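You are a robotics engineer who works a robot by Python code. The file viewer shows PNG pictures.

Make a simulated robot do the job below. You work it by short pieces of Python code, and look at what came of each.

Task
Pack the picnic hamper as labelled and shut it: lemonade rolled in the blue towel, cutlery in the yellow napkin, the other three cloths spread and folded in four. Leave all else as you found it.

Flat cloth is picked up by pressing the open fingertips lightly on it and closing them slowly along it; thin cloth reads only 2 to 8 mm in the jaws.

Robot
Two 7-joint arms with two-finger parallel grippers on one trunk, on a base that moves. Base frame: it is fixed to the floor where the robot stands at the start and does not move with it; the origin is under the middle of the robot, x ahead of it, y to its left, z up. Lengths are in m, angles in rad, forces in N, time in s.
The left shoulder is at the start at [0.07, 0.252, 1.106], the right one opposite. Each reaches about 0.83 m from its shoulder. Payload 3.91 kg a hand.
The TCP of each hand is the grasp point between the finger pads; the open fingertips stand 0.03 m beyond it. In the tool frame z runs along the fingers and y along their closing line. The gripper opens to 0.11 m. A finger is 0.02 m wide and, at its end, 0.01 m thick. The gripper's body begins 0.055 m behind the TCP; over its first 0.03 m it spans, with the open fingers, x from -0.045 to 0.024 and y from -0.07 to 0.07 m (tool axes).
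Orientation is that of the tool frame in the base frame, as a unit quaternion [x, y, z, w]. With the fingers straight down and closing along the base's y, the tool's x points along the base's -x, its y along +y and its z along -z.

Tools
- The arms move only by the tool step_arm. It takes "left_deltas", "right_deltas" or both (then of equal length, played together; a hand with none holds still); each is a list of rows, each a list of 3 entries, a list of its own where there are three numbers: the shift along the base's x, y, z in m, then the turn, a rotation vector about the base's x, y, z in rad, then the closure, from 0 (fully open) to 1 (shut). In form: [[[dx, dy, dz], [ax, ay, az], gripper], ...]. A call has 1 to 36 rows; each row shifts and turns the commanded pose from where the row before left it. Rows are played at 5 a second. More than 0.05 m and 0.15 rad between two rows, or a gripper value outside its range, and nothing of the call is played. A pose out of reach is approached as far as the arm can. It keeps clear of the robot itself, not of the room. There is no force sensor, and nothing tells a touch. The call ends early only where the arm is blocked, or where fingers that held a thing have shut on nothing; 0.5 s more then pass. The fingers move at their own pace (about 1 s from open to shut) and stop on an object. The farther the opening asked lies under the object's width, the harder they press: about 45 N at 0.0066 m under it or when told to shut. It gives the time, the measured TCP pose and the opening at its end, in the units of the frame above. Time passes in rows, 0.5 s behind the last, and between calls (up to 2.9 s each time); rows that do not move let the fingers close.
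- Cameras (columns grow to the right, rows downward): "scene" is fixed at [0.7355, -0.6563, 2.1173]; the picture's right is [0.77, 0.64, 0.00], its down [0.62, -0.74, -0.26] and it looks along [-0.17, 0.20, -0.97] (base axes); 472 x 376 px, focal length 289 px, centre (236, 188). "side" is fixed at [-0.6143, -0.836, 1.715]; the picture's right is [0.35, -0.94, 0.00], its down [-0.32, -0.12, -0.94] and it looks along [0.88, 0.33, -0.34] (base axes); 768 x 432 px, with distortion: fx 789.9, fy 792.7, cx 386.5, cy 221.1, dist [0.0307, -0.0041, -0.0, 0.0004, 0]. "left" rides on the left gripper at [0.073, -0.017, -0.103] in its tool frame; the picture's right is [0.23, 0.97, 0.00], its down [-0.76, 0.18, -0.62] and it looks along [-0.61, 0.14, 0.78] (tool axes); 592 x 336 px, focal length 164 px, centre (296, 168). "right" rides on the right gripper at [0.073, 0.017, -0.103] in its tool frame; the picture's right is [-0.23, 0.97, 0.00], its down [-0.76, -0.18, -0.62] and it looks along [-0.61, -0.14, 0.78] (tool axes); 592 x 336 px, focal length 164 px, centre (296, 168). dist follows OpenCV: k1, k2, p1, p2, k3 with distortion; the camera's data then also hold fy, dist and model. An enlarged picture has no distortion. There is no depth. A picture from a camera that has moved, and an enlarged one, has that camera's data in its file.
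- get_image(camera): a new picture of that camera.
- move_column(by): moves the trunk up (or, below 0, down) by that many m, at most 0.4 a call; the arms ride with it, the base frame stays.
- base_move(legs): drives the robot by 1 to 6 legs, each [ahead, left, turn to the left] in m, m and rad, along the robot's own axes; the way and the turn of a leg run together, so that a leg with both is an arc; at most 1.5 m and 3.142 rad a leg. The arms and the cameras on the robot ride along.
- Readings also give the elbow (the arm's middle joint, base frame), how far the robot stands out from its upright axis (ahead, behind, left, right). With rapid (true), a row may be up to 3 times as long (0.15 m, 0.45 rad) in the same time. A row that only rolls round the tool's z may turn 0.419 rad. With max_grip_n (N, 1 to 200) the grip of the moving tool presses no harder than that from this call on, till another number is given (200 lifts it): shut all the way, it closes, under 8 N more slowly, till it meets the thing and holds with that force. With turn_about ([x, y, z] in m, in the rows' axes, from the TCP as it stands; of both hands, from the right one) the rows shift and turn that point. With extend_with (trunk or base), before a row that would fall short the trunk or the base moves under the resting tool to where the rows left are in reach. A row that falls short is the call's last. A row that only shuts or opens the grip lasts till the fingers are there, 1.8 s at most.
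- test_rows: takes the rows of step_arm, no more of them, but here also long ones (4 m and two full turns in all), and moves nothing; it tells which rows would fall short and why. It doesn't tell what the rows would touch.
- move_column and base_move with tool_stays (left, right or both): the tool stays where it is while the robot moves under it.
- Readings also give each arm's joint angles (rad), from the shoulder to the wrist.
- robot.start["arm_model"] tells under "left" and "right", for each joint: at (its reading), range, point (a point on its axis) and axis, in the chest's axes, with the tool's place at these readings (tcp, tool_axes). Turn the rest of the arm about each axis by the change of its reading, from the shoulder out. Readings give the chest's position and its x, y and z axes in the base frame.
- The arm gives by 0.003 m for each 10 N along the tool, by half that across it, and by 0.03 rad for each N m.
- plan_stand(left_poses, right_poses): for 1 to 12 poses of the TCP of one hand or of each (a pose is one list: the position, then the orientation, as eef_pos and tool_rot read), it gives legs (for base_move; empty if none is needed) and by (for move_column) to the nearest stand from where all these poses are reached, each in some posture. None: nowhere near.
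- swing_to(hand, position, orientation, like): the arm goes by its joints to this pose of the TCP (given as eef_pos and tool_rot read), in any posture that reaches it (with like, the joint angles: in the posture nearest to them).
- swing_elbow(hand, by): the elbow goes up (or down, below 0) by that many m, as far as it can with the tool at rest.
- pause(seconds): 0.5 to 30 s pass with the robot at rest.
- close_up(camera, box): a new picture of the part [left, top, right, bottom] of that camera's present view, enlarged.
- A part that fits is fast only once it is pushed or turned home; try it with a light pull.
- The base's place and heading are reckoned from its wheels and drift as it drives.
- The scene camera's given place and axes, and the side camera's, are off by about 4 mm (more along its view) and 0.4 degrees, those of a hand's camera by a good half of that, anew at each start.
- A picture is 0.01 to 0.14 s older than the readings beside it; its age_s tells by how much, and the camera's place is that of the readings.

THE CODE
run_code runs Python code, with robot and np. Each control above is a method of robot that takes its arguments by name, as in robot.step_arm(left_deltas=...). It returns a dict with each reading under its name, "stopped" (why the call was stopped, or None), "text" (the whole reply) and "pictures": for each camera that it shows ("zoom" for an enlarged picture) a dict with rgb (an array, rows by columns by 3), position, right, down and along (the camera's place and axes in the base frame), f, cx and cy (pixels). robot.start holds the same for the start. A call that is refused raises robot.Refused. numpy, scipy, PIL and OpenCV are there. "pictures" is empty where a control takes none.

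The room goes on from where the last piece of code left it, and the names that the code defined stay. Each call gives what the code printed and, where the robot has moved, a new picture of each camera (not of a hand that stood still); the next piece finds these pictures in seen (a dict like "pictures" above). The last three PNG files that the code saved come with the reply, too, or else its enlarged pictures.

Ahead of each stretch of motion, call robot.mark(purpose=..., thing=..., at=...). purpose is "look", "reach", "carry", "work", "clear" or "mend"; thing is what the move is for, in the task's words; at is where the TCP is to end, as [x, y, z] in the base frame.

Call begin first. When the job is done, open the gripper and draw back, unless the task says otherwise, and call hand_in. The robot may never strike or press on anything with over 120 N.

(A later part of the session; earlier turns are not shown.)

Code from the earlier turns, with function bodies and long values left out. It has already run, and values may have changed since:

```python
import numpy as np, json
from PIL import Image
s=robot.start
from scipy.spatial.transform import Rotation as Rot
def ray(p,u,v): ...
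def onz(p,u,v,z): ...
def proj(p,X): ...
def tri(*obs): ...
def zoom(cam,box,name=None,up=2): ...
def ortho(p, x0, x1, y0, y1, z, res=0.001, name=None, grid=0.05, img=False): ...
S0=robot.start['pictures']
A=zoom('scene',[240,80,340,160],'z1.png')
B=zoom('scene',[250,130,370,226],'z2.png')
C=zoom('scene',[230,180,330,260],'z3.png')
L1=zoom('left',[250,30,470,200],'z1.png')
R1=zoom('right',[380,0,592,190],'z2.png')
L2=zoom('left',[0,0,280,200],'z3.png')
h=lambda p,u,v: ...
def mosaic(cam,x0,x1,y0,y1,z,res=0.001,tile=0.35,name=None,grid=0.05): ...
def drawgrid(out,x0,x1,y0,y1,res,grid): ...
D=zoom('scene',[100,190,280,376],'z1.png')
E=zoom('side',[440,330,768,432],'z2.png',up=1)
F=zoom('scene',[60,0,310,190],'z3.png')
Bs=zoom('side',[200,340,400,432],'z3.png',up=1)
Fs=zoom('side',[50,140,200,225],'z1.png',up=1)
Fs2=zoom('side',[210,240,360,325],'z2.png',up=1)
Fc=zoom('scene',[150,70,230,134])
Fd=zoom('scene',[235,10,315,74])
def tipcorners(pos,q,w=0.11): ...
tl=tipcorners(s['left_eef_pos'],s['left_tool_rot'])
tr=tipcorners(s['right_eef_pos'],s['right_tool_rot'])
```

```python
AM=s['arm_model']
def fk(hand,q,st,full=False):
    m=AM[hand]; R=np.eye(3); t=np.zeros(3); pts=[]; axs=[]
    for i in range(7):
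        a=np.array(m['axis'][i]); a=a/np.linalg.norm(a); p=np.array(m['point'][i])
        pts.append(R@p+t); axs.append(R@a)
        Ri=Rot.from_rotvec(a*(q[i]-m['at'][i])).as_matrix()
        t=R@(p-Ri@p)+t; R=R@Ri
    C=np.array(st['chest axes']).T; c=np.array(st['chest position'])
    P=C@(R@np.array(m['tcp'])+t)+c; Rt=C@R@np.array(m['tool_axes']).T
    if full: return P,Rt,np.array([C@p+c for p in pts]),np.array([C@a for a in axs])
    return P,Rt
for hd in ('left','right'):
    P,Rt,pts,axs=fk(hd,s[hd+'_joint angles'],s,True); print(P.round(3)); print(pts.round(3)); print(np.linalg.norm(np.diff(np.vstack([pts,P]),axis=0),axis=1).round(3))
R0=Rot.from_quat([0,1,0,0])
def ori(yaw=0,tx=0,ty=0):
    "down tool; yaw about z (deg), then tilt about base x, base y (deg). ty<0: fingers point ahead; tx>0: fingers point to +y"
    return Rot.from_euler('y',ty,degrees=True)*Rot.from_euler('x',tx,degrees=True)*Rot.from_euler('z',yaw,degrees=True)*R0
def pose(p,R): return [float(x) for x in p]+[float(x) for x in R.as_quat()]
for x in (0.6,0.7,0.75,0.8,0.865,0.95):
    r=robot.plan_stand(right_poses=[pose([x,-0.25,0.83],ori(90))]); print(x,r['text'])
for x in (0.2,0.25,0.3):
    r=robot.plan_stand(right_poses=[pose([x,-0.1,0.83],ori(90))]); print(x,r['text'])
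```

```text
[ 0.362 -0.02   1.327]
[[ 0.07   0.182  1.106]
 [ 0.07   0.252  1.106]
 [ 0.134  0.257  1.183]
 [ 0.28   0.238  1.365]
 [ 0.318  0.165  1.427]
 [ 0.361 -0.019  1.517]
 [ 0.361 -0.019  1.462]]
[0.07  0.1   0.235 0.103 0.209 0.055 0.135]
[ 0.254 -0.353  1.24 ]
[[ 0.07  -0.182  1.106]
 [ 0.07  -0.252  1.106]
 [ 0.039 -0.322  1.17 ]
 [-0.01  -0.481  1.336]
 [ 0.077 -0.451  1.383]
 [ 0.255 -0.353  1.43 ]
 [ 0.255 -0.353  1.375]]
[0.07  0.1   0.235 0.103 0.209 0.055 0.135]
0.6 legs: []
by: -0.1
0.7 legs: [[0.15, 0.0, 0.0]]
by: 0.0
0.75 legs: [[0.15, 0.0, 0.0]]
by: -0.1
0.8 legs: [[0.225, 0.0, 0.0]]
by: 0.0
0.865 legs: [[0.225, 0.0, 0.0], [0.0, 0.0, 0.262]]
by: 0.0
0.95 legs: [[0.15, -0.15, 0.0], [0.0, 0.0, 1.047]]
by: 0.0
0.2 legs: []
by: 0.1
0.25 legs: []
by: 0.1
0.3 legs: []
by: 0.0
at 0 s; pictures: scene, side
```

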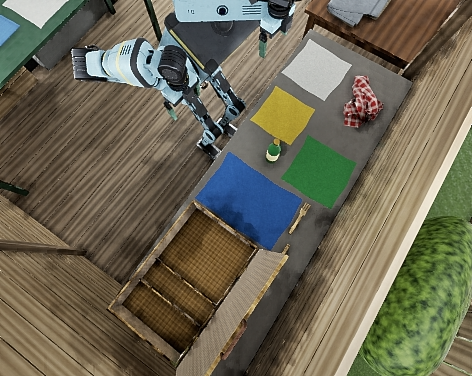

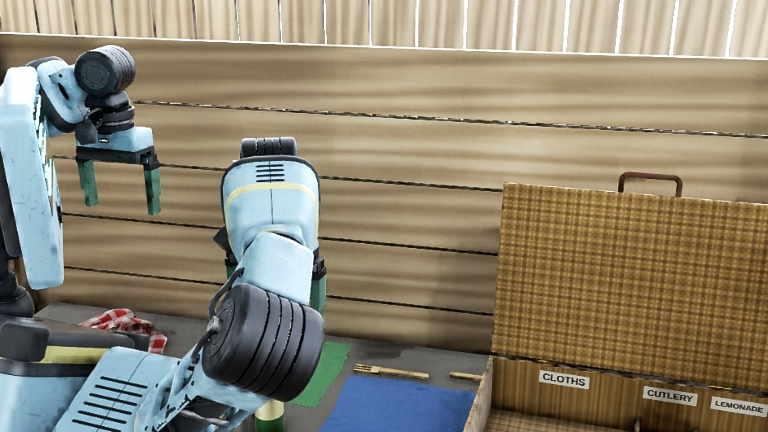

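```python
ST=dict(robot.start)
def cur(hand,st=None):
    st=st or ST
    return np.array(st[hand+'_eef_pos'],float),Rot.from_quat(st[hand+'_tool_rot'])
def longrows(hand,wps,st=None):
    p,R=cur(hand,st); rows=[]
    for w in wps:
        q,Q=np.array(w[0],float),w[1]
        rows.append([(q-p).tolist(),(Q*R.inv()).as_rotvec().tolist(),float(w[2]) if len(w)>2 else 0.0]); p,R=q,Q
    return rows
def test(left=None,right=None,show=True):
    kw={}
    if left: kw['left_deltas']=longrows('left',left)
    if right: kw['right_deltas']=longrows('right',right)
    r=robot.test_rows(**kw)
    if show: print(r['text'])
    return r
for x in (0.6,0.65,0.69,0.72):
  for yaw in (90,-90):
    print('--',x,yaw); r=test(right=[([0.45,-0.3,1.0],ori(yaw)),([x,-0.25,0.83],ori(yaw))])
print(r.keys())
```

```text
-- 0.6 90
right hand would fall short: row 1, 2 (row 1: joint 6, 7 at its end (1 is at the shoulder); short by 0.123 m and 0.628 rad; another posture of the arm reaches the last pose; with extend_with the robot looks for a place from which the rows are in reach)
-- 0.6 -90
every row is in reach
-- 0.65 90
right hand would fall short: row 1, 2 (row 1: joint 6, 7 at its end (1 is at the shoulder); short by 0.123 m and 0.628 rad; another posture of the arm reaches the last pose; with extend_with the robot looks for a place from which the rows are in reach)
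-- 0.65 -90
right hand would fall short: row 2 (row 2: joint 1, 2 at its end (1 is at the shoulder); short by 0.031 m and 0.0 rad; another posture of the arm reaches the last pose; with extend_with the robot looks for a place from which the rows are in reach)
-- 0.69 90
right hand would fall short: row 1, 2 (row 1: joint 6, 7 at its end (1 is at the shoulder); short by 0.123 m and 0.628 rad; another posture of the arm reaches the last pose; with extend_with the robot looks for a place from which the rows are in reach)
-- 0.69 -90
right hand would fall short: row 2 (row 2: joint 1, 2 at its end (1 is at the shoulder); short by 0.07 m and 0.0 rad; another posture of the arm reaches the last pose; with extend_with the robot looks for a place from which the rows are in reach)
-- 0.72 90
right hand would fall short: row 1, 2 (row 1: joint 6, 7 at its end (1 is at the shoulder); short by 0.123 m and 0.628 rad; the last pose is in reach with the trunk moved by -0.05 m; with extend_with the robot looks for a place from which the rows are in reach)
-- 0.72 -90
right hand would fall short: row 2 (row 2: joint 1, 2 at its end (1 is at the shoulder); short by 0.1 m and 0.0 rad; the last pose is in reach with the trunk moved by -0.05 m; with extend_with the robot looks for a place from which the rows are in reach)
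dict_keys(['stopped', 'text', 'right hand would fall short', 'pictures'])
at 0 s; pictures: scene, side
```

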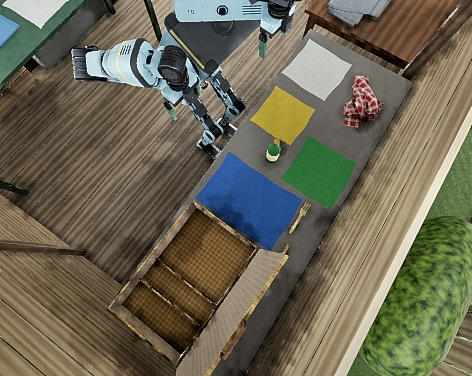

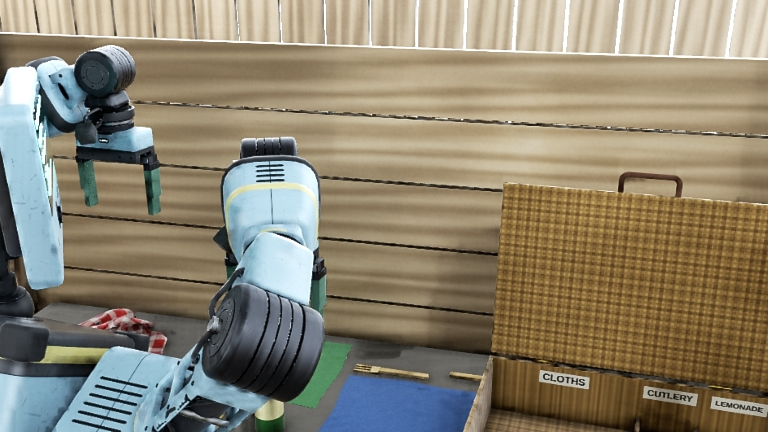

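```python
from scipy.optimize import least_squares
def jac(hand,q,st):
    P,Rt,pts,axs=fk(hand,q,st,True)
    J=np.vstack([np.cross(axs,P-pts).T,axs.T]); return P,Rt,J,pts
LIM=np.array(AM['right']['range'])
def ik(hand,p,R,q0,st,it=80,elb=None,center=0.0):
    q=np.array(q0,float); Rm=R.as_matrix()
    for k in range(it):
        P,Rt,J,pts=jac(hand,q,st)
        e=np.r_[np.array(p)-P,Rot.from_matrix(Rm@Rt.T).as_rotvec()*0.3]; J=J.copy(); J[3:]*=0.3
        if np.linalg.norm(e)<2e-4 and (center==0 or k>25): break
        Ji=J.T@np.linalg.inv(J@J.T+1e-4*np.eye(6))
        dq=Ji@e
        if center:
            g=-(np.exp(-(LIM[:,1]-q)/0.2)-np.exp(-(q-LIM[:,0])/0.2))
            dq+=center*(np.eye(7)-np.linalg.pinv(J)@J)@g*(k<it-10)
        n=np.abs(dq).max()
        if n>0.3: dq*=0.3/n
        q=np.clip(q+dq,LIM[:,0],LIM[:,1])
    P,Rt,J,pts=jac(hand,q,st)
    return q,np.linalg.norm(np.array(p)-P)+0.3*Rot.from_matrix(Rm@Rt.T).magnitude(),pts
def fake(bx,by,hd=0,dz=0,pitch=0.512,cx=0.0525,cz=1.1156):
    Rb=Rot.from_euler('z',hd).as_matrix()
    C=Rb@Rot.from_euler('y',pitch).as_matrix()
    return {'chest axes':C.T.tolist(),'chest position':(Rb@np.array([cx,0,cz+dz])+[bx,by,0]).tolist()}
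def sols(hand,p,R,st,n=24,seed=0,show=True):
    rng=np.random.default_rng(seed); out=[]
    for i in range(n):
        q0=rng.uniform(LIM[:,0]*0.8,LIM[:,1]*0.8); q0[1]=rng.uniform(0,1.4)
        q,e,pts=ik(hand,p,R,q0,st,center=0.3)
        if e<0.002 and not any(np.abs(q-o[0]).max()<0.5 for o in out): out.append((q,pts[3]))
    if show:
        for q,el in out: print('  ',q.round(2),'elbow',el.round(2),'margin',np.minimum(q-LIM[:,0],LIM[:,1]-q).min().round(2))
    return out
st=fake(0,0)
for hand,y in (('right',-0.12),('left',0.12)):
  for x in (0.35,0.6):
    print(hand,x); sols(hand,[x,y,0.83],ori(0),st,n=14)
```

```text
right 0.35
   [ 1.61  0.63 -1.39  2.29  1.21 -1.73  1.59] elbow [ 0.33 -0.43  0.98] margin 0.23
   [-0.95  2.57  1.15  2.28  1.4  -1.24  1.72] elbow [ 0.36 -0.41  1.13] margin 0.0
right 0.6
   [ 1.67  0.31 -1.13  1.26  1.1  -1.72  0.83] elbow [ 0.37 -0.33  0.99] margin 0.29
   [ 2.2   0.3  -2.06  1.26  1.83 -1.18  0.88] elbow [ 0.4  -0.32  1.13] margin 0.51
left 0.35
   [ 1.61  0.63 -1.39  2.28  1.21 -1.73  1.59] elbow [0.33 0.43 0.98] margin 0.23
   [-0.95  2.57  1.15  2.28  1.4  -1.24  1.72] elbow [0.36 0.41 1.13] margin 0.0
left 0.6
   [ 1.67  0.31 -1.13  1.26  1.1  -1.72  0.83] elbow [0.37 0.33 0.99] margin 0.29
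   [ 2.2   0.3  -2.06  1.26  1.83 -1.18  0.88] elbow [0.4  0.32 1.13] margin 0.51
at 0 s; pictures: none, as the robot has not moved
```

```python
def side_ori(head,down,cam_up=True):
    h_,d_=np.radians(head),np.radians(down)
    z=np.array([np.cos(h_)*np.cos(d_),np.sin(h_)*np.cos(d_),-np.sin(d_)])
    x=np.array([np.cos(h_)*np.sin(d_),np.sin(h_)*np.sin(d_),np.cos(d_)])*(1 if cam_up else -1)
    return Rot.from_matrix(np.stack([x,np.cross(z,x),z],1))
st=fake(0.06,-0.25,0.09)
BOT=np.array([0.541,-0.166,0.885])
Rg=side_ori(50,22); zg=Rg.as_matrix()[:,2]
qs=np.array(s['right_joint angles'])
seq=[('hover',BOT-zg*0.16+[0,0,0.10],side_ori(50,35)),('pre',BOT-zg*0.10,Rg),('grasp',BOT-zg*0.012,Rg),('mid',[0.55,-0.3,0.97],side_ori(72,67)),('lay',[0.555,-0.405,0.845],side_ori(94,112)),('pinch',[0.385,-0.48,0.83],ori(-86)),('roll0',[0.5,-0.43,0.86],ori(4,0,-15)),('roll1',[0.77,-0.42,0.89],ori(4,0,-25)),('pick',[0.755,-0.40,0.845],ori(-86,0,-20))]
q=np.array([1.6,0.7,-1.5,2.0,-1.6,0.8,-0.3])
for n,p,R in seq:
    q,e,pts=ik('right',p,R,q,st,center=0.1); print(n,q.round(2),round(e,4),'elbow',pts[3].round(2),'wrist',pts[5].round(2))
    if n=='hover': qh=q.copy()
for t in np.linspace(0,1,9):
    P,Rt,pts,_=fk('right',qs+(qh-qs)*t,st,True); print(P.round(2),pts[3].round(2),pts[5].round(2))
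q,e,pts=ik('left',[0.375,-0.29,0.83],ori(-86),[1.7,0.5,-1.5,2,1.3,-1.5,0],st,center=0.1); print(q.round(2),e,pts[3].round(2))
sc=S0['scene']
print(onz(sc,85,255,0).round(2),[onz(F,700/2,400/2,z).round(2) for z in(0.35,0.45)],[onz(F,600/2,255/2,z).round(2) for z in(1.1,1.2)])
```

```text
hover [ 1.94  0.81 -1.19  2.51 -2.21  1.29  1.08] 0.0841 elbow [ 0.42 -0.69  1.08] wrist [ 0.38 -0.4   1.16]
pre [ 0.86  0.48 -0.79  2.46 -2.86  1.12  0.41] 0.0 elbow [ 0.29 -0.62  0.83] wrist [ 0.37 -0.37  0.99]
grasp [ 0.77  0.14 -0.67  2.15 -2.86  1.06  0.07] 0.0061 elbow [ 0.26 -0.51  0.79] wrist [ 0.42 -0.31  0.96]
mid [ 1.61  0.54 -0.86  2.   -1.83  1.73  0.07] 0.0 elbow [ 0.44 -0.62  0.99] wrist [ 0.53 -0.37  1.14]
lay [ 1.99  0.58 -1.71  1.83 -1.8   1.78 -0.28] 0.0 elbow [ 0.46 -0.62  1.07] wrist [ 0.55 -0.33  1.02]
pinch [ 1.86  1.19 -1.71  2.51 -1.91  1.44 -0.18] 0.0165 elbow [ 0.32 -0.78  1.07] wrist [ 0.39 -0.48  1.02]
roll0 [ 2.06  0.95 -1.77  2.32 -2.    1.4  -1.7 ] 0.0 elbow [ 0.39 -0.73  1.09] wrist [ 0.45 -0.43  1.04]
roll1 [ 2.07  0.58 -1.69  1.31 -1.89  1.16 -2.3 ] 0.0 elbow [ 0.46 -0.62  1.1 ] wrist [ 0.69 -0.42  1.06]
pick [ 1.93  0.52 -1.56  1.26 -1.95  1.24 -0.74] 0.0 elbow [ 0.46 -0.61  1.06] wrist [ 0.69 -0.4   1.02]
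[ 0.34 -0.58  1.24] [ 0.09 -0.73  1.34] [ 0.35 -0.58  1.43]
[ 0.37 -0.62  1.2 ] [ 0.1  -0.77  1.28] [ 0.35 -0.63  1.38]
[ 0.4  -0.64  1.14] [ 0.12 -0.81  1.22] [ 0.37 -0.66  1.33]
[ 0.44 -0.63  1.1 ] [ 0.16 -0.82  1.17] [ 0.4  -0.66  1.28]
[ 0.48 -0.6   1.06] [ 0.21 -0.82  1.12] [ 0.42 -0.63  1.23]
[ 0.51 -0.53  1.04] [ 0.26 -0.81  1.09] [ 0.43 -0.58  1.2 ]
[ 0.53 -0.46  1.03] [ 0.32 -0.78  1.07] [ 0.43 -0.52  1.18]
[ 0.52 -0.37  1.04] [ 0.37 -0.74  1.07] [ 0.41 -0.45  1.17]
[ 0.49 -0.29  1.05] [ 0.42 -0.69  1.08] [ 0.38 -0.4   1.16]
[ 1.85  0.02 -1.66  1.95  1.32 -1.57  0.35] 3.864872197151275e-06 [0.43 0.01 1.03]
[-0.14 -1.28  0.  ] [array([0.11, 0.2 , 0.35]), array([0.15, 0.15, 0.45])] [array([ 0.18, -0.09,  1.1 ]), array([ 0.23, -0.15,  1.2 ])]
at 0 s; pictures: none, as the robot has not moved
```

```python
def ike(hand,p,R,q0,st,ez=1.08):
    Rm=R.as_matrix()
    def f(q):
        P,Rt,pts,_=fk(hand,q,st,True)
        return np.r_[(P-p)*10,Rot.from_matrix(Rm@Rt.T).as_rotvec()*3,(pts[3][2]-ez)*0.5]
    r=least_squares(f,np.clip(q0,LIM[:,0]+1e-3,LIM[:,1]-1e-3),bounds=(LIM[:,0],LIM[:,1]),max_nfev=60)
    P,Rt,pts,_=fk(hand,r.x,st,True)
    return r.x,np.linalg.norm(r.fun[:6])/10,pts
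QR=np.array([1.9,0.6,-1.6,2.0,-1.7,1.3,-0.4]); QL=np.array([1.9,0.6,-1.6,2.0,1.4,-1.3,0.2])
for by in (-0.38,):
  st=fake(0.04,by,0.09)
  for hand,q0,up,heads in (('right',QR,True,(10,30,50)),('left',QL,False,(10,-10,-30,-50))):
    for hd in heads:
      Rg=side_ori(hd,30,up); zg=Rg.as_matrix()[:,2]
      for n,p in (('pre',BOT-zg*0.09),('gr',BOT-zg*0.012)):
        q,e,pts=ike(hand,p,Rg,q0,st); print(by,hand,hd,n,q.round(2),round(e,4),'el',pts[3].round(2),'wr',pts[5].round(2))
  q,e,pts=ike('right',np.array([0.555,-0.405,0.845]),side_ori(94,120),QR,st); print('lay R',q.round(2),round(e,4),pts[3].round(2))
  q,e,pts=ike('left',np.array([0.555,-0.375,0.845]),side_ori(-86,120,False),QL,st); print('lay L',q.round(2),round(e,4),pts[3].round(2))
  q,e,pts=ike('right',np.array([0.385,-0.48,0.83]),ori(-86),QR,st); print('pinch R',q.round(2),round(e,4),pts[3].round(2))
  q,e,pts=ike('left',np.array([0.375,-0.29,0.83]),ori(-86),QL,st); print('pinch L',q.round(2),round(e,4),pts[3].round(2))
  q,e,pts=ike('right',np.array([0.755,-0.40,0.845]),ori(-86,0,-20),QR,st); print('pick R',q.round(2),round(e,4),pts[3].round(2))
```

```text
-0.38 right 10 pre [ 2.02 -0.26 -1.77  1.75 -2.64  1.8   1.91] 0.0 el [ 0.43 -0.48  1.08] wr [ 0.3  -0.21  1.03]
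-0.38 right 10 gr [ 2.03 -0.26 -1.89  1.53 -2.64  1.54  1.91] 0.0 el [ 0.43 -0.48  1.08] wr [ 0.37 -0.2   0.99]
-0.38 right 30 pre [ 2.02 -0.01 -1.78  1.99 -2.76  1.5   1.72] 0.0 el [ 0.46 -0.56  1.08] wr [ 0.33 -0.29  1.03]
-0.38 right 30 gr [ 2.03 -0.08 -1.89  1.7  -2.77  1.25  1.74] 0.0 el [ 0.45 -0.54  1.08] wr [ 0.39 -0.25  0.99]
-0.38 right 50 pre [ 2.02  0.24 -1.78  2.06 -2.79  1.05  1.46] 0.0 el [ 0.46 -0.64  1.08] wr [ 0.39 -0.35  1.03]
-0.38 right 50 gr [ 2.03  0.08 -1.88  1.75 -2.81  0.86  1.53] 0.0 el [ 0.46 -0.59  1.08] wr [ 0.43 -0.3   0.99]
-0.38 left 10 pre [ 2.02  0.68 -1.88  2.51  0.29 -1.82  1.91] 0.0103 el [0.35 0.09 1.08] wr [ 0.31 -0.21  1.02]
-0.38 left 10 gr [ 2.03  0.71 -1.96  2.31  0.22 -1.57  1.9 ] 0.0 el [0.34 0.1  1.08] wr [ 0.37 -0.2   0.99]
-0.38 left -10 pre [ 1.99  1.06 -1.85  2.51  0.18 -1.18  1.54] 0.0259 el [0.25 0.17 1.08] wr [ 0.33 -0.12  1.02]
-0.38 left -10 gr [ 2.02  0.93 -1.95  2.34  0.12 -1.12  1.64] 0.0 el [0.28 0.15 1.08] wr [ 0.37 -0.14  0.99]
-0.38 left -30 pre [ 1.85  1.35 -1.66  2.47  0.44 -0.62  1.03] 0.0 el [0.16 0.2  1.08] wr [ 0.33 -0.04  1.03]
-0.38 left -30 gr [ 1.99  1.09 -1.9   2.26  0.22 -0.6   1.3 ] 0.0 el [0.24 0.17 1.08] wr [ 0.39 -0.08  0.99]
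-0.38 left -50 pre [ 1.78  1.39 -1.51  2.22  1.66 -0.38 -0.32] 0.0 el [0.14 0.21 1.08] wr [0.39 0.02 1.02]
-0.38 left -50 gr [ 1.97  1.14 -1.84  2.09  1.22 -0.24  0.14] 0.0 el [0.23 0.18 1.08] wr [ 0.43 -0.03  0.99]
lay R [ 2.02  0.1  -1.79  1.39 -1.72  1.85 -0.26] 0.0 [ 0.46 -0.6   1.08]
lay L [ 2.03 -0.27 -1.84  0.96  1.49 -1.82 -0.37] 0.0 [ 0.41 -0.21  1.08]
pinch R [ 2.02  0.66 -1.83  2.35 -1.82  1.4   0.17] 0.0 [ 0.43 -0.78  1.08]
pinch L [ 2.02  0.41 -1.81  2.2   1.37 -1.39  0.22] 0.0 [0.39 0.01 1.08]
pick R [ 2.02  0.11 -1.77  0.86 -1.76  1.15 -0.72] 0.0 [ 0.46 -0.6   1.08]
at 0 s; pictures: none, as the robot has not moved
```

```python
KEYS=['time_s','left_eef_pos','left_tool_rot','left_gripper_width','left_joint angles','left_elbow','right_eef_pos','right_tool_rot','right_gripper_width','right_joint angles','right_elbow','trunk travel left (down, up)','robot x, y, heading','stands out','chest position','chest axes']
def upd(r,show=('left','right')):
    global LAST
    LAST=r
    for k in KEYS:
        if k in r: ST[k]=r[k]
    if r.get('stopped'): print('STOPPED:',r['stopped'])
    extra={k:v for k,v in r.items() if k not in KEYS and k not in('text','pictures','stopped')}
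    if extra: print('extra',extra)
    for hd in show:
        print('t=%.1f'%ST['time_s'],hd,ST[hd+'_eef_pos'],'w',ST[hd+'_gripper_width'],'q',np.round(ST[hd+'_joint angles'],2).tolist(),'el',np.round(ST[hd+'_elbow'],2).tolist())
    return r
def base_to(x,y,hd,**kw):
    x0,y0,h0=ST['robot x, y, heading']; th=hd-h0
    d=Rot.from_euler('z',-(h0+th/2)).apply([x-x0,y-y0,0]); k=1 if abs(th)<1e-3 else (th/2)/np.sin(th/2)
    r=robot.base_move(legs=[[float(d[0]*k),float(d[1]*k),float(th)]],**kw); upd(r,())
    print('base',ST['robot x, y, heading'],'out',ST['stands out'],'chest',ST['chest position'],'t',ST['time_s']); return r
robot.mark(purpose='reach',thing='lemonade',at=[0.53,-0.165,0.89])
r=base_to(0.04,-0.38,0.09); print(r['text'])
```

```text
base [0.0395, -0.3649, 0.09] out [0.41, 0.3, 0.31, 0.56] chest [0.0911, -0.3615, 1.1154] t 3.7
time_s: 3.7
left_eef_pos: [0.4009, -0.3556, 1.3266]
left_tool_rot: [-0.038, 0.999, -0.004, 0.002]
left_gripper_width: 0.11
left_joint angles: [2.962, 0.047, -1.442, 1.136, 2.37, -2.005, 1.333]
left_elbow: [0.2969, -0.1039, 1.3649]
right_eef_pos: [0.322, -0.6962, 1.2399]
right_tool_rot: [-0.042, 0.999, 0.001, -0.002]
right_gripper_width: 0.11
right_joint angles: [0.965, 2.36, 0.244, 2.039, -0.546, 1.803, -2.634]
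right_elbow: [0.07, -0.8449, 1.3349]
trunk travel left (down, up): [-0.37, 0.144]
robot x, y, heading: [0.0395, -0.3649, 0.09]
stands out: [0.41, 0.3, 0.31, 0.56]
chest position: [0.0911, -0.3615, 1.1154]
chest axes: [[0.8684, 0.0749, -0.4902], [-0.0854, 0.9963, 0.0008], [0.4885, 0.0412, 0.8716]]
at 4 s; pictures: scene, right, left, side
```

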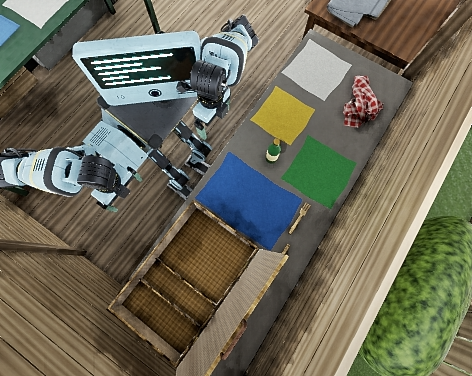

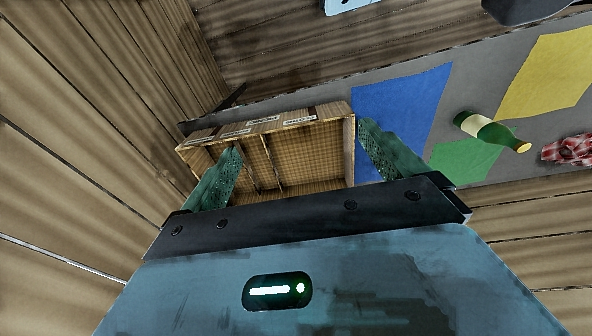

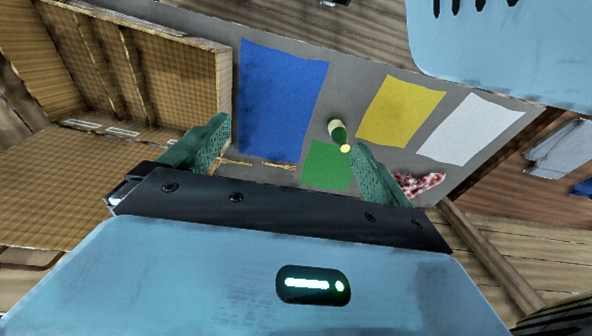

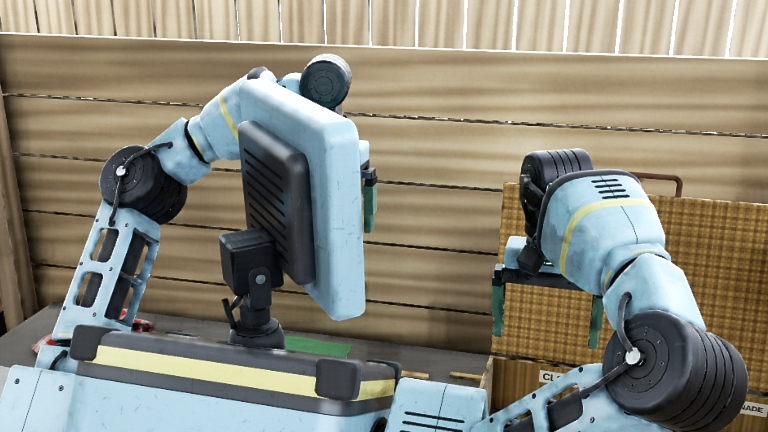

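```python
S1=dict(seen)
R2=zoom('right',[170,70,380,190],'z1.png')
L3=zoom('left',[200,25,420,195],'z2.png')
R3=zoom('right',[400,50,580,190],'z3.png')
```

```text
at 4 s; pictures: z1.png, z2.png, z3.png
```

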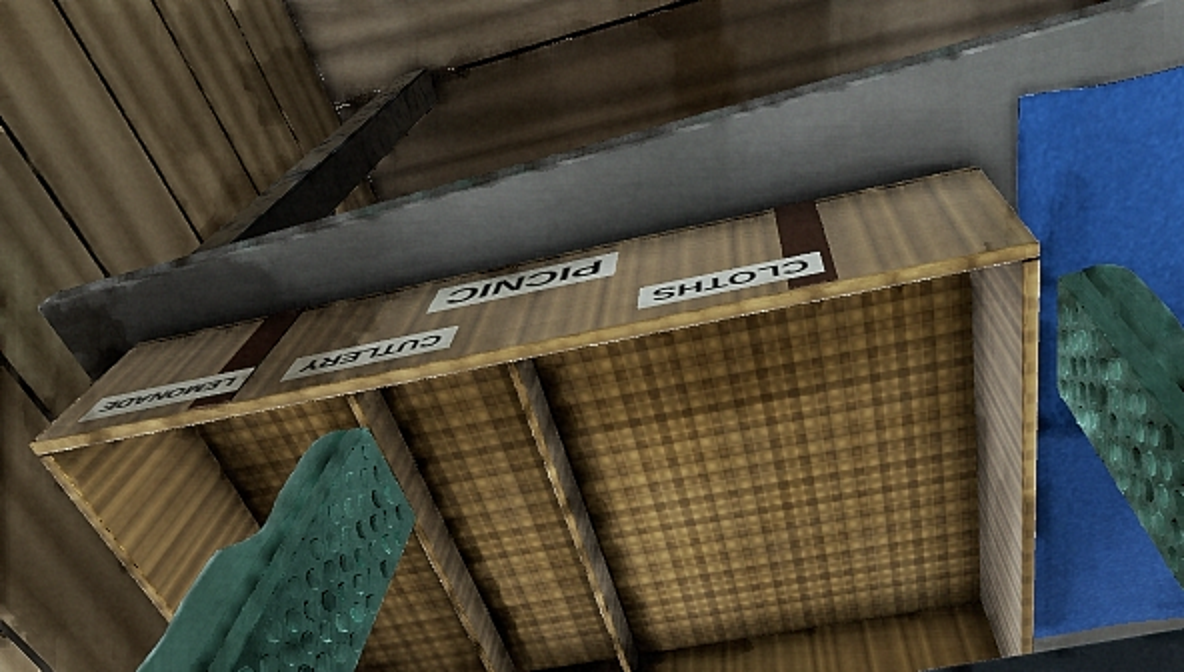

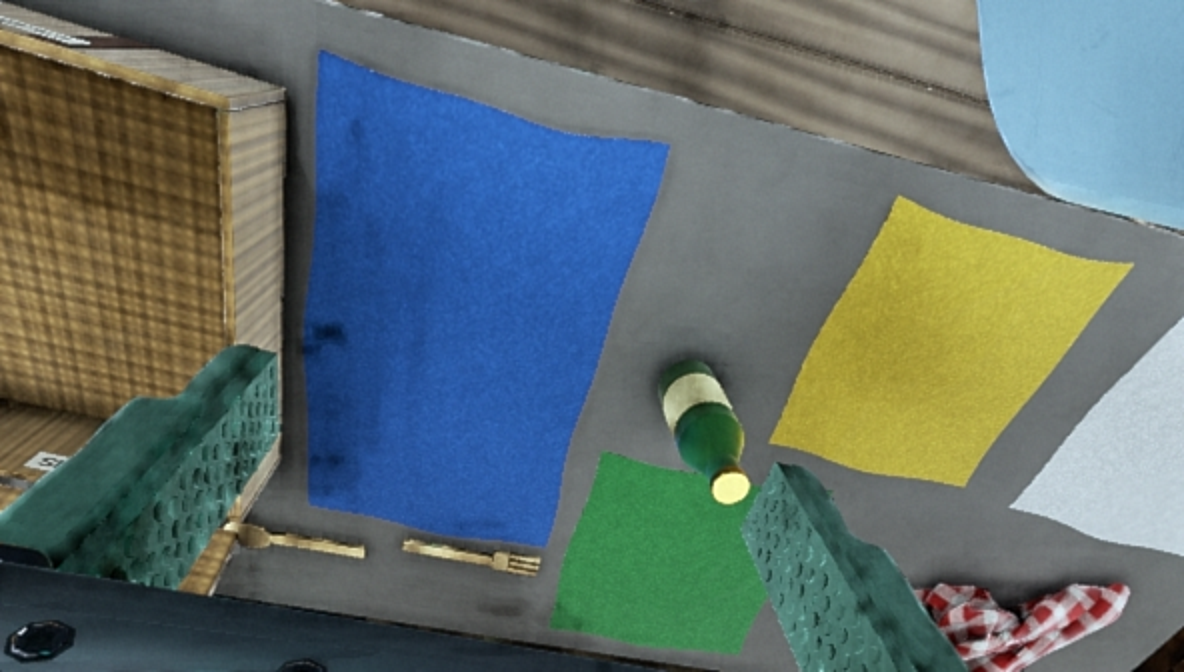

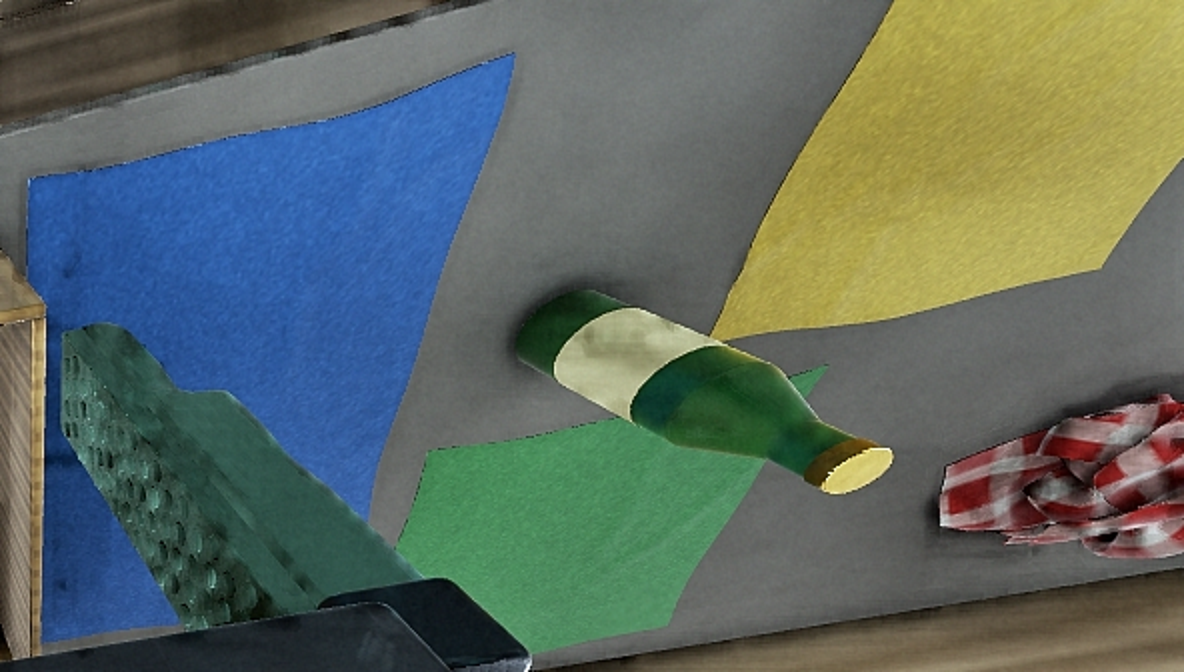

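```python
def adj(p,d,drift=None):
    "camera with shift d[:3] and turn d[3:] in its own axes"
    M=np.stack([p['right'],p['down'],p['along']],1); U,_,V=np.linalg.svd(M); M=U@V
    pos=np.array(p['position'])+M@d[:3]; M=M@Rot.from_rotvec(d[3:6]).as_matrix()
    if drift is not None:
        c=np.array([drift[3],drift[4],0]); Rz=Rot.from_euler('z',drift[2]).as_matrix()
        pos=Rz@(pos-c)+c+[drift[0],drift[1],0]; M=Rz@M
    q=dict(p); q.update(position=pos,right=M[:,0],down=M[:,1],along=M[:,2]); return q
cams={'A':(A,'sc',0,2),'B':(B,'sc',0,2),'C':(C,'sc',0,2),'D':(D,'sc',0,2),'E':(E,'sd',0,1),'Bs':(Bs,'sd',0,1),'L1':(L1,'L',0,2),'L2':(L2,'L',0,2),'R1':(R1,'R',0,2),'L3':(L3,'L',1,2),'R2':(R2,'R',1,2),'R3':(R3,'R',1,2),'Fs':(Fs,'sd',0,1),'Fc':(Fc,'sc',0,1.5),'Fd':(Fd,'sc',0,1.5),'F':(F,'sc',0,2)}
pts_={
'y1':(1,[('A',96,373),('L1',291,76),('R1',492,268),('L2',954,166),('L3',898,196)]),
'y2':(1,[('A',337,53),('L1',581,128),('R1',828,156),('L3',1134,264)]),
'y3':(1,[('A',711,278),('L1',494,398),('R1',731,444),('L3',965,486),('R3',1101,268)]),
'y4':(1,[('A',479,614),('L1',265,367),('L3',770,443)]),
'w1':(1,[('A',797,196),('L1',552,417),('R1',807,433),('L3',1009,507)]),
'g1':(1,[('A',638,512),('L1',353,415),('R1',571,515),('R3',829,365)]),
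'g2':(1,[('B',242,381),('Bs',445,305),('R1',324,583),('L3',604,452),('R3',428,450)]),
'g3':(1,[('B',638,622),('Bs',586,62),('L3',550,627)]),
'g4':(1,[('B',840,258),('L1',327,597),('L3',739,654),('R3',668,624)]),
'b1':(1,[('F',640,573),('L2',730,141),('R1',255,360),('L3',669,144),('R3',515,53)]),
'b2':(1,[('D',492,33),('L2',395,86),('L3',321,50),('R2',1019,97),('R3',29,179)]),
'b3':(1,[('C',684,186),('Bs',578,178),('L1',82,497),('L3',547,546)]),
'b4':(1,[('C',384,665),('L3',310,504)]),
'cap':(0,[('A',347,578),('L1',95,400),('L3',731,486),('R3',857,470)]),
'hFL':(0,[('D',485,42),('L2',237,126),('L3',226,99),('R2',1040,243)]),
'hFR':(0,[('D',138,483),('R2',30,443)]),
'hBL':(0,[('D',745,234),('E',119,232),('L2',438,514)]),
'h1':(0,[('D',690,324),('E',246,244),('L2',338,504)]),
'h2':(0,[('D',484,622),('E',657,303)]),
}
known=[('Fd',962-708,427,tl[2],'L'),('Fd',921-708,398,tl[3],'L'),('Fc',225,444,tr[2],'R'),('Fs',533,385,tl[3]*0.8+tl[1]*0.2,'L'),('Fs',566,371,tl[2],'L'),('Fs',247,323,tl[4],'L'),('Fs',207,342,tl[5],'L')]
names=list(pts_)
def unpack(x):
    d={'sc':x[0:6],'sd':x[6:12],'L':x[12:18],'R':x[18:24]}; return d,x[24:27],x[27],{'L':x[28:31],'R':x[31:34]},x[34:].reshape(-1,3)
def camf(n,d,dr,te):
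    p,k,stn,scl=cams[n]; q=adj(p,d[k],np.r_[dr,0.04,-0.365] if stn else None)
    if k in te: q['position']=q['position']+te[k]
    return q,scl
def resid(x,show=False):
    d,dr,zt,te,X=unpack(x); r=[]; cc={n:camf(n,d,dr,te) for n in cams}
    for i,n in enumerate(names):
        on,ob=pts_[n]
        if on: r.append((X[i,2]-zt)/0.0005)
        for c,u,v in ob:
            q,scl=cc[c]; e=(proj(q,X[i])[0]*scl-[u,v])/(1.5 if on else 3); r+=list(e)
            if show and np.abs(e).max()>2: print(n,c,e.round(1))
    for c,u,v,P,k in known:
        q,scl=cc[c]; e=(proj(q,P+te[k])[0]*scl-[u,v])/4; r+=list(e)
        if show: print(c,e.round(1))
    for k in('sc','sd'): r+=list(d[k][:3]/[0.003,0.003,0.006])+list(d[k][3:]/0.005)
    for k in('L','R'): r+=list(d[k][:3]/0.0018)+list(d[k][3:]/0.005)+list(te[k]/0.0025)
    r+=list(dr/[0.01,0.01,0.02]); return np.array(r)
X0=np.array([tri(*[(cams[c][0],u/cams[c][3],v/cams[c][3]) for c,u,v in pts_[n][1]])[0] for n in names])
sol=least_squares(resid,np.r_[np.zeros(27),0.8,np.zeros(6),X0.ravel()])
d,dr,zt,te,X=unpack(sol.x); print('cost',sol.cost,len(sol.fun)); resid(sol.x,True)
cov=np.linalg.inv(sol.jac.T@sol.jac); print('zt',zt,np.sqrt(cov[27,27]),'drift',dr.round(4)); print({k:v.round(4) for k,v in d.items()},{k:v.round(4) for k,v in te.items()})
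for n,x in zip(names,X): print(n,x.round(4))
CAL=d
```

```text
cost 28.99542242710085 202
Fd [-0.1 -0.2]
Fd [-0.2 -0.1]
Fc [-0.1  0.5]
Fs [-2.5  0.4]
Fs [ 0.5 -1. ]
Fs [1.6 0.5]
Fs [0.9 0.6]
zt 0.8027630312492344 0.003379705686217026 drift [-0.0008 -0.0118  0.001 ]
{'sc': array([-0.0022,  0.    ,  0.0036,  0.0006, -0.0032,  0.0007]), 'sd': array([-0.0007,  0.0002,  0.0013, -0.0018,  0.0007, -0.0003]), 'L': array([-0.001 ,  0.0004,  0.0024, -0.0014,  0.0091, -0.0019]), 'R': array([-0.0012, -0.0002, -0.0006, -0.0027,  0.0021,  0.0037])} {'L': array([ 0.0043,  0.0007, -0.0009]), 'R': array([-0.003 , -0.0004,  0.0017])}
y1 [ 0.3321 -0.068   0.8028]
y2 [0.3119 0.1686 0.8028]
y3 [0.5519 0.1871 0.8027]
y4 [ 0.5724 -0.0495  0.8028]
w1 [0.5586 0.257  0.8027]
g1 [0.6028 0.0497 0.8029]
g2 [ 0.6371 -0.2164  0.8025]
g3 [ 0.9061 -0.1858  0.8027]
g4 [0.8719 0.0799 0.8027]
b1 [ 0.3599 -0.2678  0.8027]
b2 [ 0.3865 -0.5457  0.8029]
b3 [ 0.7784 -0.2335  0.8029]
b4 [ 0.8058 -0.5107  0.8028]
cap [ 0.5408 -0.1629  0.9969]
hFL [ 0.4192 -0.5673  0.9258]
hFR [ 0.4516 -1.0972  0.9226]
hBL [ 0.7505 -0.549   0.9302]
h1 [ 0.7635 -0.6511  0.9305]
h2 [ 0.784  -0.9703  0.9324]
at 4 s; pictures: none, as the robot has not moved
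```

```python
DR=np.r_[dr,0.04,-0.365]; TE={'left':te['L']*0.6,'right':te['R']*0.6}
KEY={'scene':'sc','side':'sd','left':'L','right':'R'}
def wcam(p,cam):
    q=adj(p,CAL[KEY[cam]],DR if cam in('left','right') else None)
    if cam in TE: q['position']=q['position']+TE[cam]
    return q
def o2w(p,hand=None):
    c=np.array([DR[3],DR[4],0]); return Rot.from_euler('z',DR[2]).apply(np.array(p,float)-c)+c+[DR[0],DR[1],0]+(TE[hand] if hand else 0)
def w2o(p,hand=None):
    c=np.array([DR[3],DR[4],0]); return Rot.from_euler('z',-DR[2]).apply(np.array(p,float)-(TE[hand] if hand else 0)-c-[DR[0],DR[1],0])+c
def wzoom(cam,box,name=None,up=2): return wcam(zoom(cam,box,name,up),cam)
def axisdist(p,u,v,c):
    o,d_=ray(p,u,v); t=((np.array(c)-o[:2])@d_[:2])/(d_[:2]@d_[:2]); X=o+t*d_; return round(float(np.linalg.norm(X[:2]-c)),4),round(float(X[2]-0.801),3)
q3=wcam(R3,'right'); c=np.array([0.5408,-0.1629])
for u,v in [(600,291),(640,308),(722,342),(772,363),(795,385),(820,421),(866,440),(522,360),(556,381),(630,420),(672,441),(720,452),(768,459),(803,477)]: print((u,v),axisdist(q3,u/2,v/2,c))
BOTW=np.array([0.5408,-0.1629,0.801+0.085])
Rg=side_ori(-12,30,False); zg=Rg.as_matrix()[:,2]
Pg=w2o(BOTW-zg*0.012,'left'); print(Pg)
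hov=Pg-zg*0.04+[0,0,0.14]
r=test(left=[(hov,side_ori(-12,45,False)),(Pg-zg*0.03+[0,0,0.04],Rg),(Pg,Rg),(Pg+[0,0,0.05],Rg),([0.55,-0.3,0.97],side_ori(-50,75,False)),([0.555,-0.37,0.845],side_ori(-86,120,False))])
q=np.array(ST['left_joint angles'])
for p,R in [(hov,side_ori(-12,45,False)),(Pg,Rg)]:
    q,e,pts=ike('left',p,R,QL,ST,1.12); print(q.round(2),e,pts[3].round(2),pts[5].round(2))
```

```text
(600, 291) (0.0263, 0.005)
(640, 308) (0.0261, 0.037)
(722, 342) (0.0261, 0.093)
(772, 363) (0.026, 0.123)
(795, 385) (0.0208, 0.141)
(820, 421) (0.0106, 0.165)
(866, 440) (0.0113, 0.187)
(522, 360) (0.0294, 0.002)
(556, 381) (0.0306, 0.035)
(630, 420) (0.0298, 0.093)
(672, 441) (0.0289, 0.122)
(720, 452) (0.0225, 0.145)
(768, 459) (0.015, 0.165)
(803, 477) (0.015, 0.184)
[ 0.52905679 -0.14992269  0.89255326]
left hand would fall short: row 1, 2, 3, 4, 5, 6 (row 1: the arm would meet the robot's body; short by 0.296 m and 0.698 rad; another posture of the arm reaches the last pose; with extend_with the robot looks for a place from which the rows are in reach)
[ 2.11  1.   -1.28  2.4   1.11 -1.42  1.12] 8.558090261761066e-12 [0.27 0.17 1.12] [ 0.36 -0.11  1.19]
[ 2.22  0.89 -2.18  2.34  0.08 -1.06  1.78] 3.924877135722984e-13 [0.29 0.15 1.12] [ 0.37 -0.12  0.99]
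at 4 s; pictures: scene, side
```

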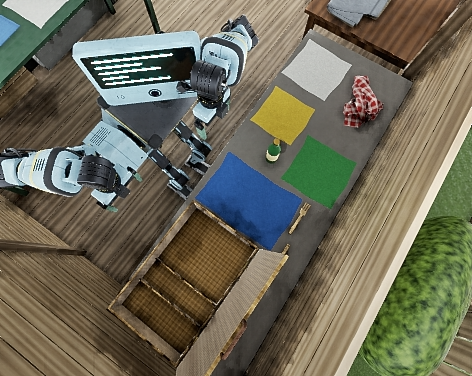

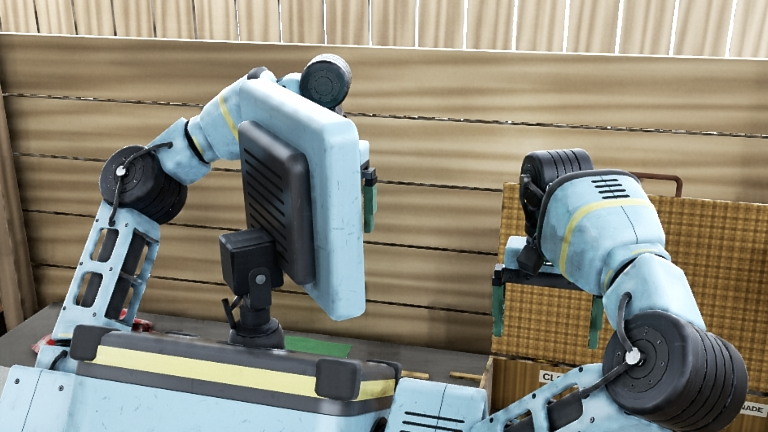

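```python
for hd in (-12,-25):
  Rg=side_ori(hd,30,False); zg=Rg.as_matrix()[:,2]; Pg=w2o(BOTW-zg*0.012,'left')
  for via in ([0.50,-0.25,1.22],[0.52,-0.2,1.18]):
    hov=Pg-zg*0.025+[0,0,0.15]
    print(hd,via); r=test(left=[(via,side_ori(hd/2,75,False)),(hov,side_ori(hd,50,False)),(Pg-zg*0.025+[0,0,0.04],Rg),(Pg,Rg),(Pg+[0,0,0.05],Rg),([0.55,-0.3,0.97],side_ori(-50,75,False)),([0.555,-0.37,0.845],side_ori(-86,120,False))])
```

```text
-12 [0.5, -0.25, 1.22]
left hand would fall short: row 7 (row 7: the arm would meet the robot's body; short by 0.012 m and 0.087 rad; another posture of the arm reaches the last pose; with extend_with the robot looks for a place from which the rows are in reach)
-12 [0.52, -0.2, 1.18]
left hand would fall short: row 7 (row 7: the arm would meet the robot's body; short by 0.017 m and 0.122 rad; another posture of the arm reaches the last pose; with extend_with the robot looks for a place from which the rows are in reach)
-25 [0.5, -0.25, 1.22]
left hand would fall short: row 7 (row 7: the arm would meet the robot's body; short by 0.014 m and 0.087 rad; another posture of the arm reaches the last pose; with extend_with the robot looks for a place from which the rows are in reach)
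-25 [0.52, -0.2, 1.18]
left hand would fall short: row 7 (row 7: the arm would meet the robot's body; short by 0.014 m and 0.087 rad; another posture of the arm reaches the last pose; with extend_with the robot looks for a place from which the rows are in reach)
at 4 s; pictures: scene, side
```

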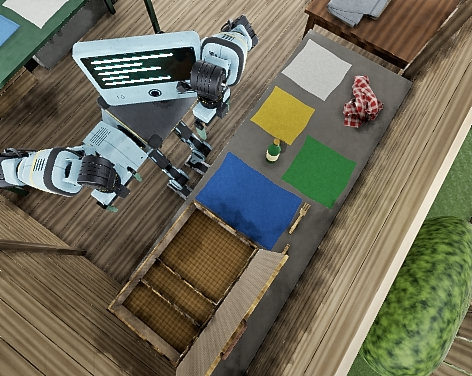

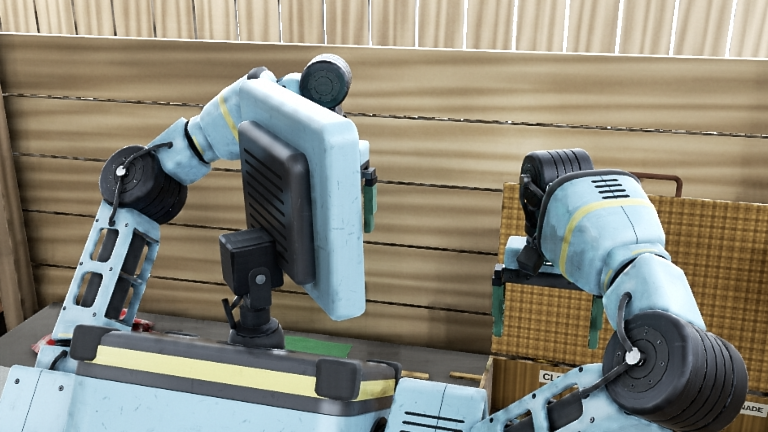

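```python
from scipy.interpolate import PchipInterpolator, CubicSpline
from scipy.spatial.transform import Slerp
GR={'left':0.0,'right':0.0}
def gw(w): return float(np.clip(1-w/0.11,0,1))
def wcur(hand):
    p,R=cur(hand); return o2w(p,hand),Rot.from_euler('z',DR[2])*R
def flow(start,wps,v=0.04,w=0.12,n=None,ease=0.5,kind='pchip'):
    "start,wps: (pos,Rot,grip); gives list of (pos,Rot,grip) per row"
    W=[start]+list(wps); P=np.array([np.array(a[0],float) for a in W]); Rs=Rot.concatenate([a[1] for a in W]); G=np.array([a[2] for a in W],float)
    dt=np.maximum(np.maximum(np.linalg.norm(np.diff(P,axis=0),axis=1)/v,(Rs[1:]*Rs[:-1].inv()).magnitude()/w),1e-3)
    T=np.r_[0,np.cumsum(dt)]
    f=(PchipInterpolator(T,P) if kind=='pchip' else CubicSpline(T,P,bc_type='natural')) if len(W)>2 and kind!='lin' else (lambda t:np.stack([np.interp(t,T,P[:,i]) for i in range(3)],-1))
    sl=Slerp(T,Rs)
    N=n or max(1,int(np.ceil(T[-1]*(1+0.15*ease))))
    while True:
        u=np.arange(N+1)/N; u=(1-ease*0.6)*u+ease*0.6*(u*u*(3-2*u)); t=np.clip(u*T[-1],0,T[-1])
        pp=f(t); rr=sl(t)
        if np.linalg.norm(np.diff(pp,axis=0),axis=1).max()<0.049 and (rr[1:]*rr[:-1].inv()).magnitude().max()<0.148: break
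        N+=1
    return [(pp[i],rr[i],float(np.interp(t[i],T,G))) for i in range(1,N+1)]
CMD={}
def here(hand):
    p,R=wcur(hand); return (p,R,GR[hand])
def torows(hand,traj):
    p,R=cur(hand); rows=[]; Rz=Rot.from_euler('z',-DR[2])
    for q,Q,g in traj:
        q=w2o(q,hand); Q=Rz*Q
        rows.append([(q-p).tolist(),(Q*R.inv()).as_rotvec().tolist(),float(np.clip(g,0,1))]); p,R=q,Q
    return rows
def padto(t,n): return list(t)+[t[-1]]*(n-len(t))
def play(left=None,right=None,dry=False,check=True,**kw):
    tr_={h_:t for h_,t in(('left',left),('right',right)) if t}
    n=max(len(t) for t in tr_.values()); tr_={h_:padto(t,n) for h_,t in tr_.items()}
    for i in range(0,n,36):
        a={h_+'_deltas':torows(h_,t[i:i+36]) for h_,t in tr_.items()}
        if check or dry:
            tx=robot.test_rows(**a)['text']
            if dry: print(n,'rows:',tx); return 'every row' in tx
            if 'every row' not in tx: print('NOT PLAYED:',tx); raise RuntimeError('out of reach')
        r=upd(robot.step_arm(**a,**kw),())
        for h_,t in tr_.items():
            e=t[min(i+36,n)-1]; GR[h_]=e[2]; CMD[h_]=e; p,R=wcur(h_)
            print('t=%.1f'%ST['time_s'],h_,'W',p.round(4),'err mm',((p-e[0])*1000).round(1),'%.3f'%(R*e[1].inv()).magnitude(),'w',ST[h_+'_gripper_width'],'q',np.round(ST[h_+'_joint angles'],2).tolist(),'el',np.round(ST[h_+'_elbow'],2).tolist(),'cz',ST['chest position'][2])
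        if r.get('stopped'): raise RuntimeError(r['stopped'])
    return r
def mark(purpose,thing,at): robot.mark(purpose=purpose,thing=thing,at=[float(x) for x in w2o(at)])
Rg=side_ori(-22,21,False); zg=Rg.as_matrix()[:,2]; PgW=BOTW-zg*0.012
pre=PgW-zg*0.06+[0,0,0.045]
ap=flow(here('left'),[([0.51,-0.25,1.21],side_ori(-8,75,False),0),(PgW-zg*0.03+[0,0,0.17],side_ori(-20,48,False),0),(pre,side_ori(-22,26,False),0)])
play(left=ap,dry=True)
r=test(left=[(w2o([0.51,-0.25,1.21]),side_ori(-8,75,False)),(w2o(PgW-zg*0.03+[0,0,0.17]),side_ori(-20,48,False)),(w2o(pre),side_ori(-22,26,False)),(w2o(PgW),Rg),(w2o(PgW+[0,0,0.05]),Rg),([0.55,-0.3,0.95],side_ori(-55,70,False)),([0.555,-0.37,0.845],side_ori(-86,111,False))])
for p,R,g in ap[::2]+[ap[-1]]:
    print(p.round(3), (p+R.apply([0,0.06,0.03])).round(3),(p+R.apply([0,-0.06,0.03])).round(3))
```

```text
14 rows: left hand would fall short: row 13, 14 (row 13: joint 4 at its end (1 is at the shoulder); short by 0.01 m and 0.035 rad; the last pose is in reach with the trunk moved by 0.05 m; with extend_with the robot looks for a place from which the rows are in reach)
left hand would fall short: row 3 (row 3: joint 4 at its end (1 is at the shoulder); short by 0.037 m and 0.122 rad; another posture of the arm reaches the last pose; with extend_with the robot looks for a place from which the rows are in reach)
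[ 0.425 -0.35   1.313] [ 0.424 -0.291  1.282] [ 0.429 -0.411  1.283]
[ 0.474 -0.312  1.277] [ 0.479 -0.252  1.246] [ 0.476 -0.372  1.248]
[ 0.507 -0.267  1.229] [ 0.52  -0.208  1.2  ] [ 0.507 -0.327  1.2  ]
[ 0.509 -0.214  1.171] [ 0.533 -0.158  1.143] [ 0.509 -0.276  1.144]
[ 0.507 -0.161  1.105] [ 0.541 -0.109  1.08 ] [ 0.505 -0.224  1.081]
[ 0.5   -0.144  1.04 ] [ 0.542 -0.095  1.02 ] [ 0.5   -0.208  1.02 ]
[ 0.486 -0.138  0.982] [ 0.532 -0.092  0.966] [ 0.488 -0.204  0.966]
[ 0.478 -0.138  0.957] [ 0.526 -0.092  0.944] [ 0.481 -0.203  0.944]
at 4 s; pictures: scene, side
```

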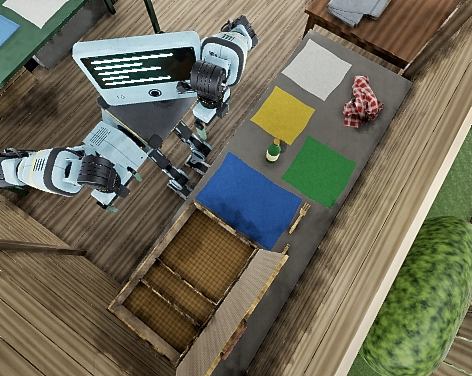

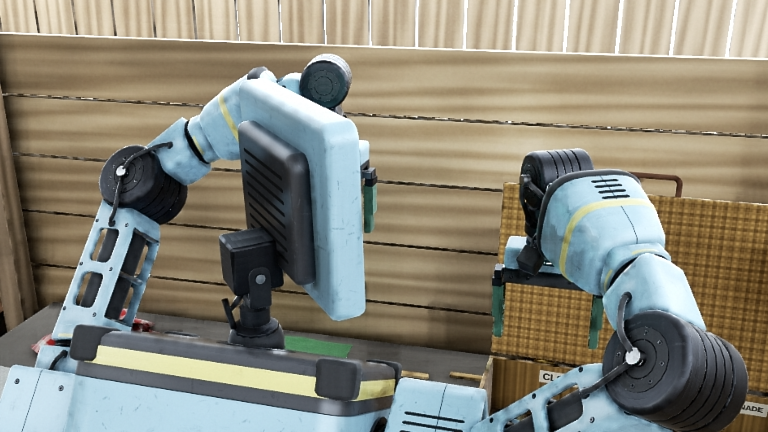

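```python
Rg=side_ori(-26,22,False); zg=Rg.as_matrix()[:,2]; PgW=BOTW-zg*0.012
pre=PgW-zg*0.03+[0,0,0.06]
W1=[([0.51,-0.25,1.21],side_ori(-10,75,False),0),(PgW-zg*0.02+[0,0,0.17],side_ori(-24,50,False),0),(pre,side_ori(-26,36,False),0)]
ap=flow(here('left'),W1)
ok=play(left=ap,dry=True)
r=test(left=[(w2o(a),b) for a,b,c in W1]+[(w2o(PgW),Rg),(w2o(PgW+[0,0,0.05]),Rg),([0.55,-0.3,0.95],side_ori(-55,70,False)),([0.555,-0.37,0.845],side_ori(-86,112,False))])
if ok and 'every' in r['text']:
    mark('reach','lemonade',PgW); play(left=ap)
```

```text
13 rows: every row is in reach
every row is in reach
extra {"left joints allow a turn about the tool's z of": [4.538, -2.094]}
t=6.8 left W [ 0.5053 -0.1445  0.9613] err mm [-0.5  1.3 -0.4] 0.006 w 0.11 q [2.09, 1.18, -1.7, 2.42, 0.72, -0.84, 1.03] el [0.21, 0.2, 1.1] cz 1.1155
at 7 s; pictures: scene, left, side
```

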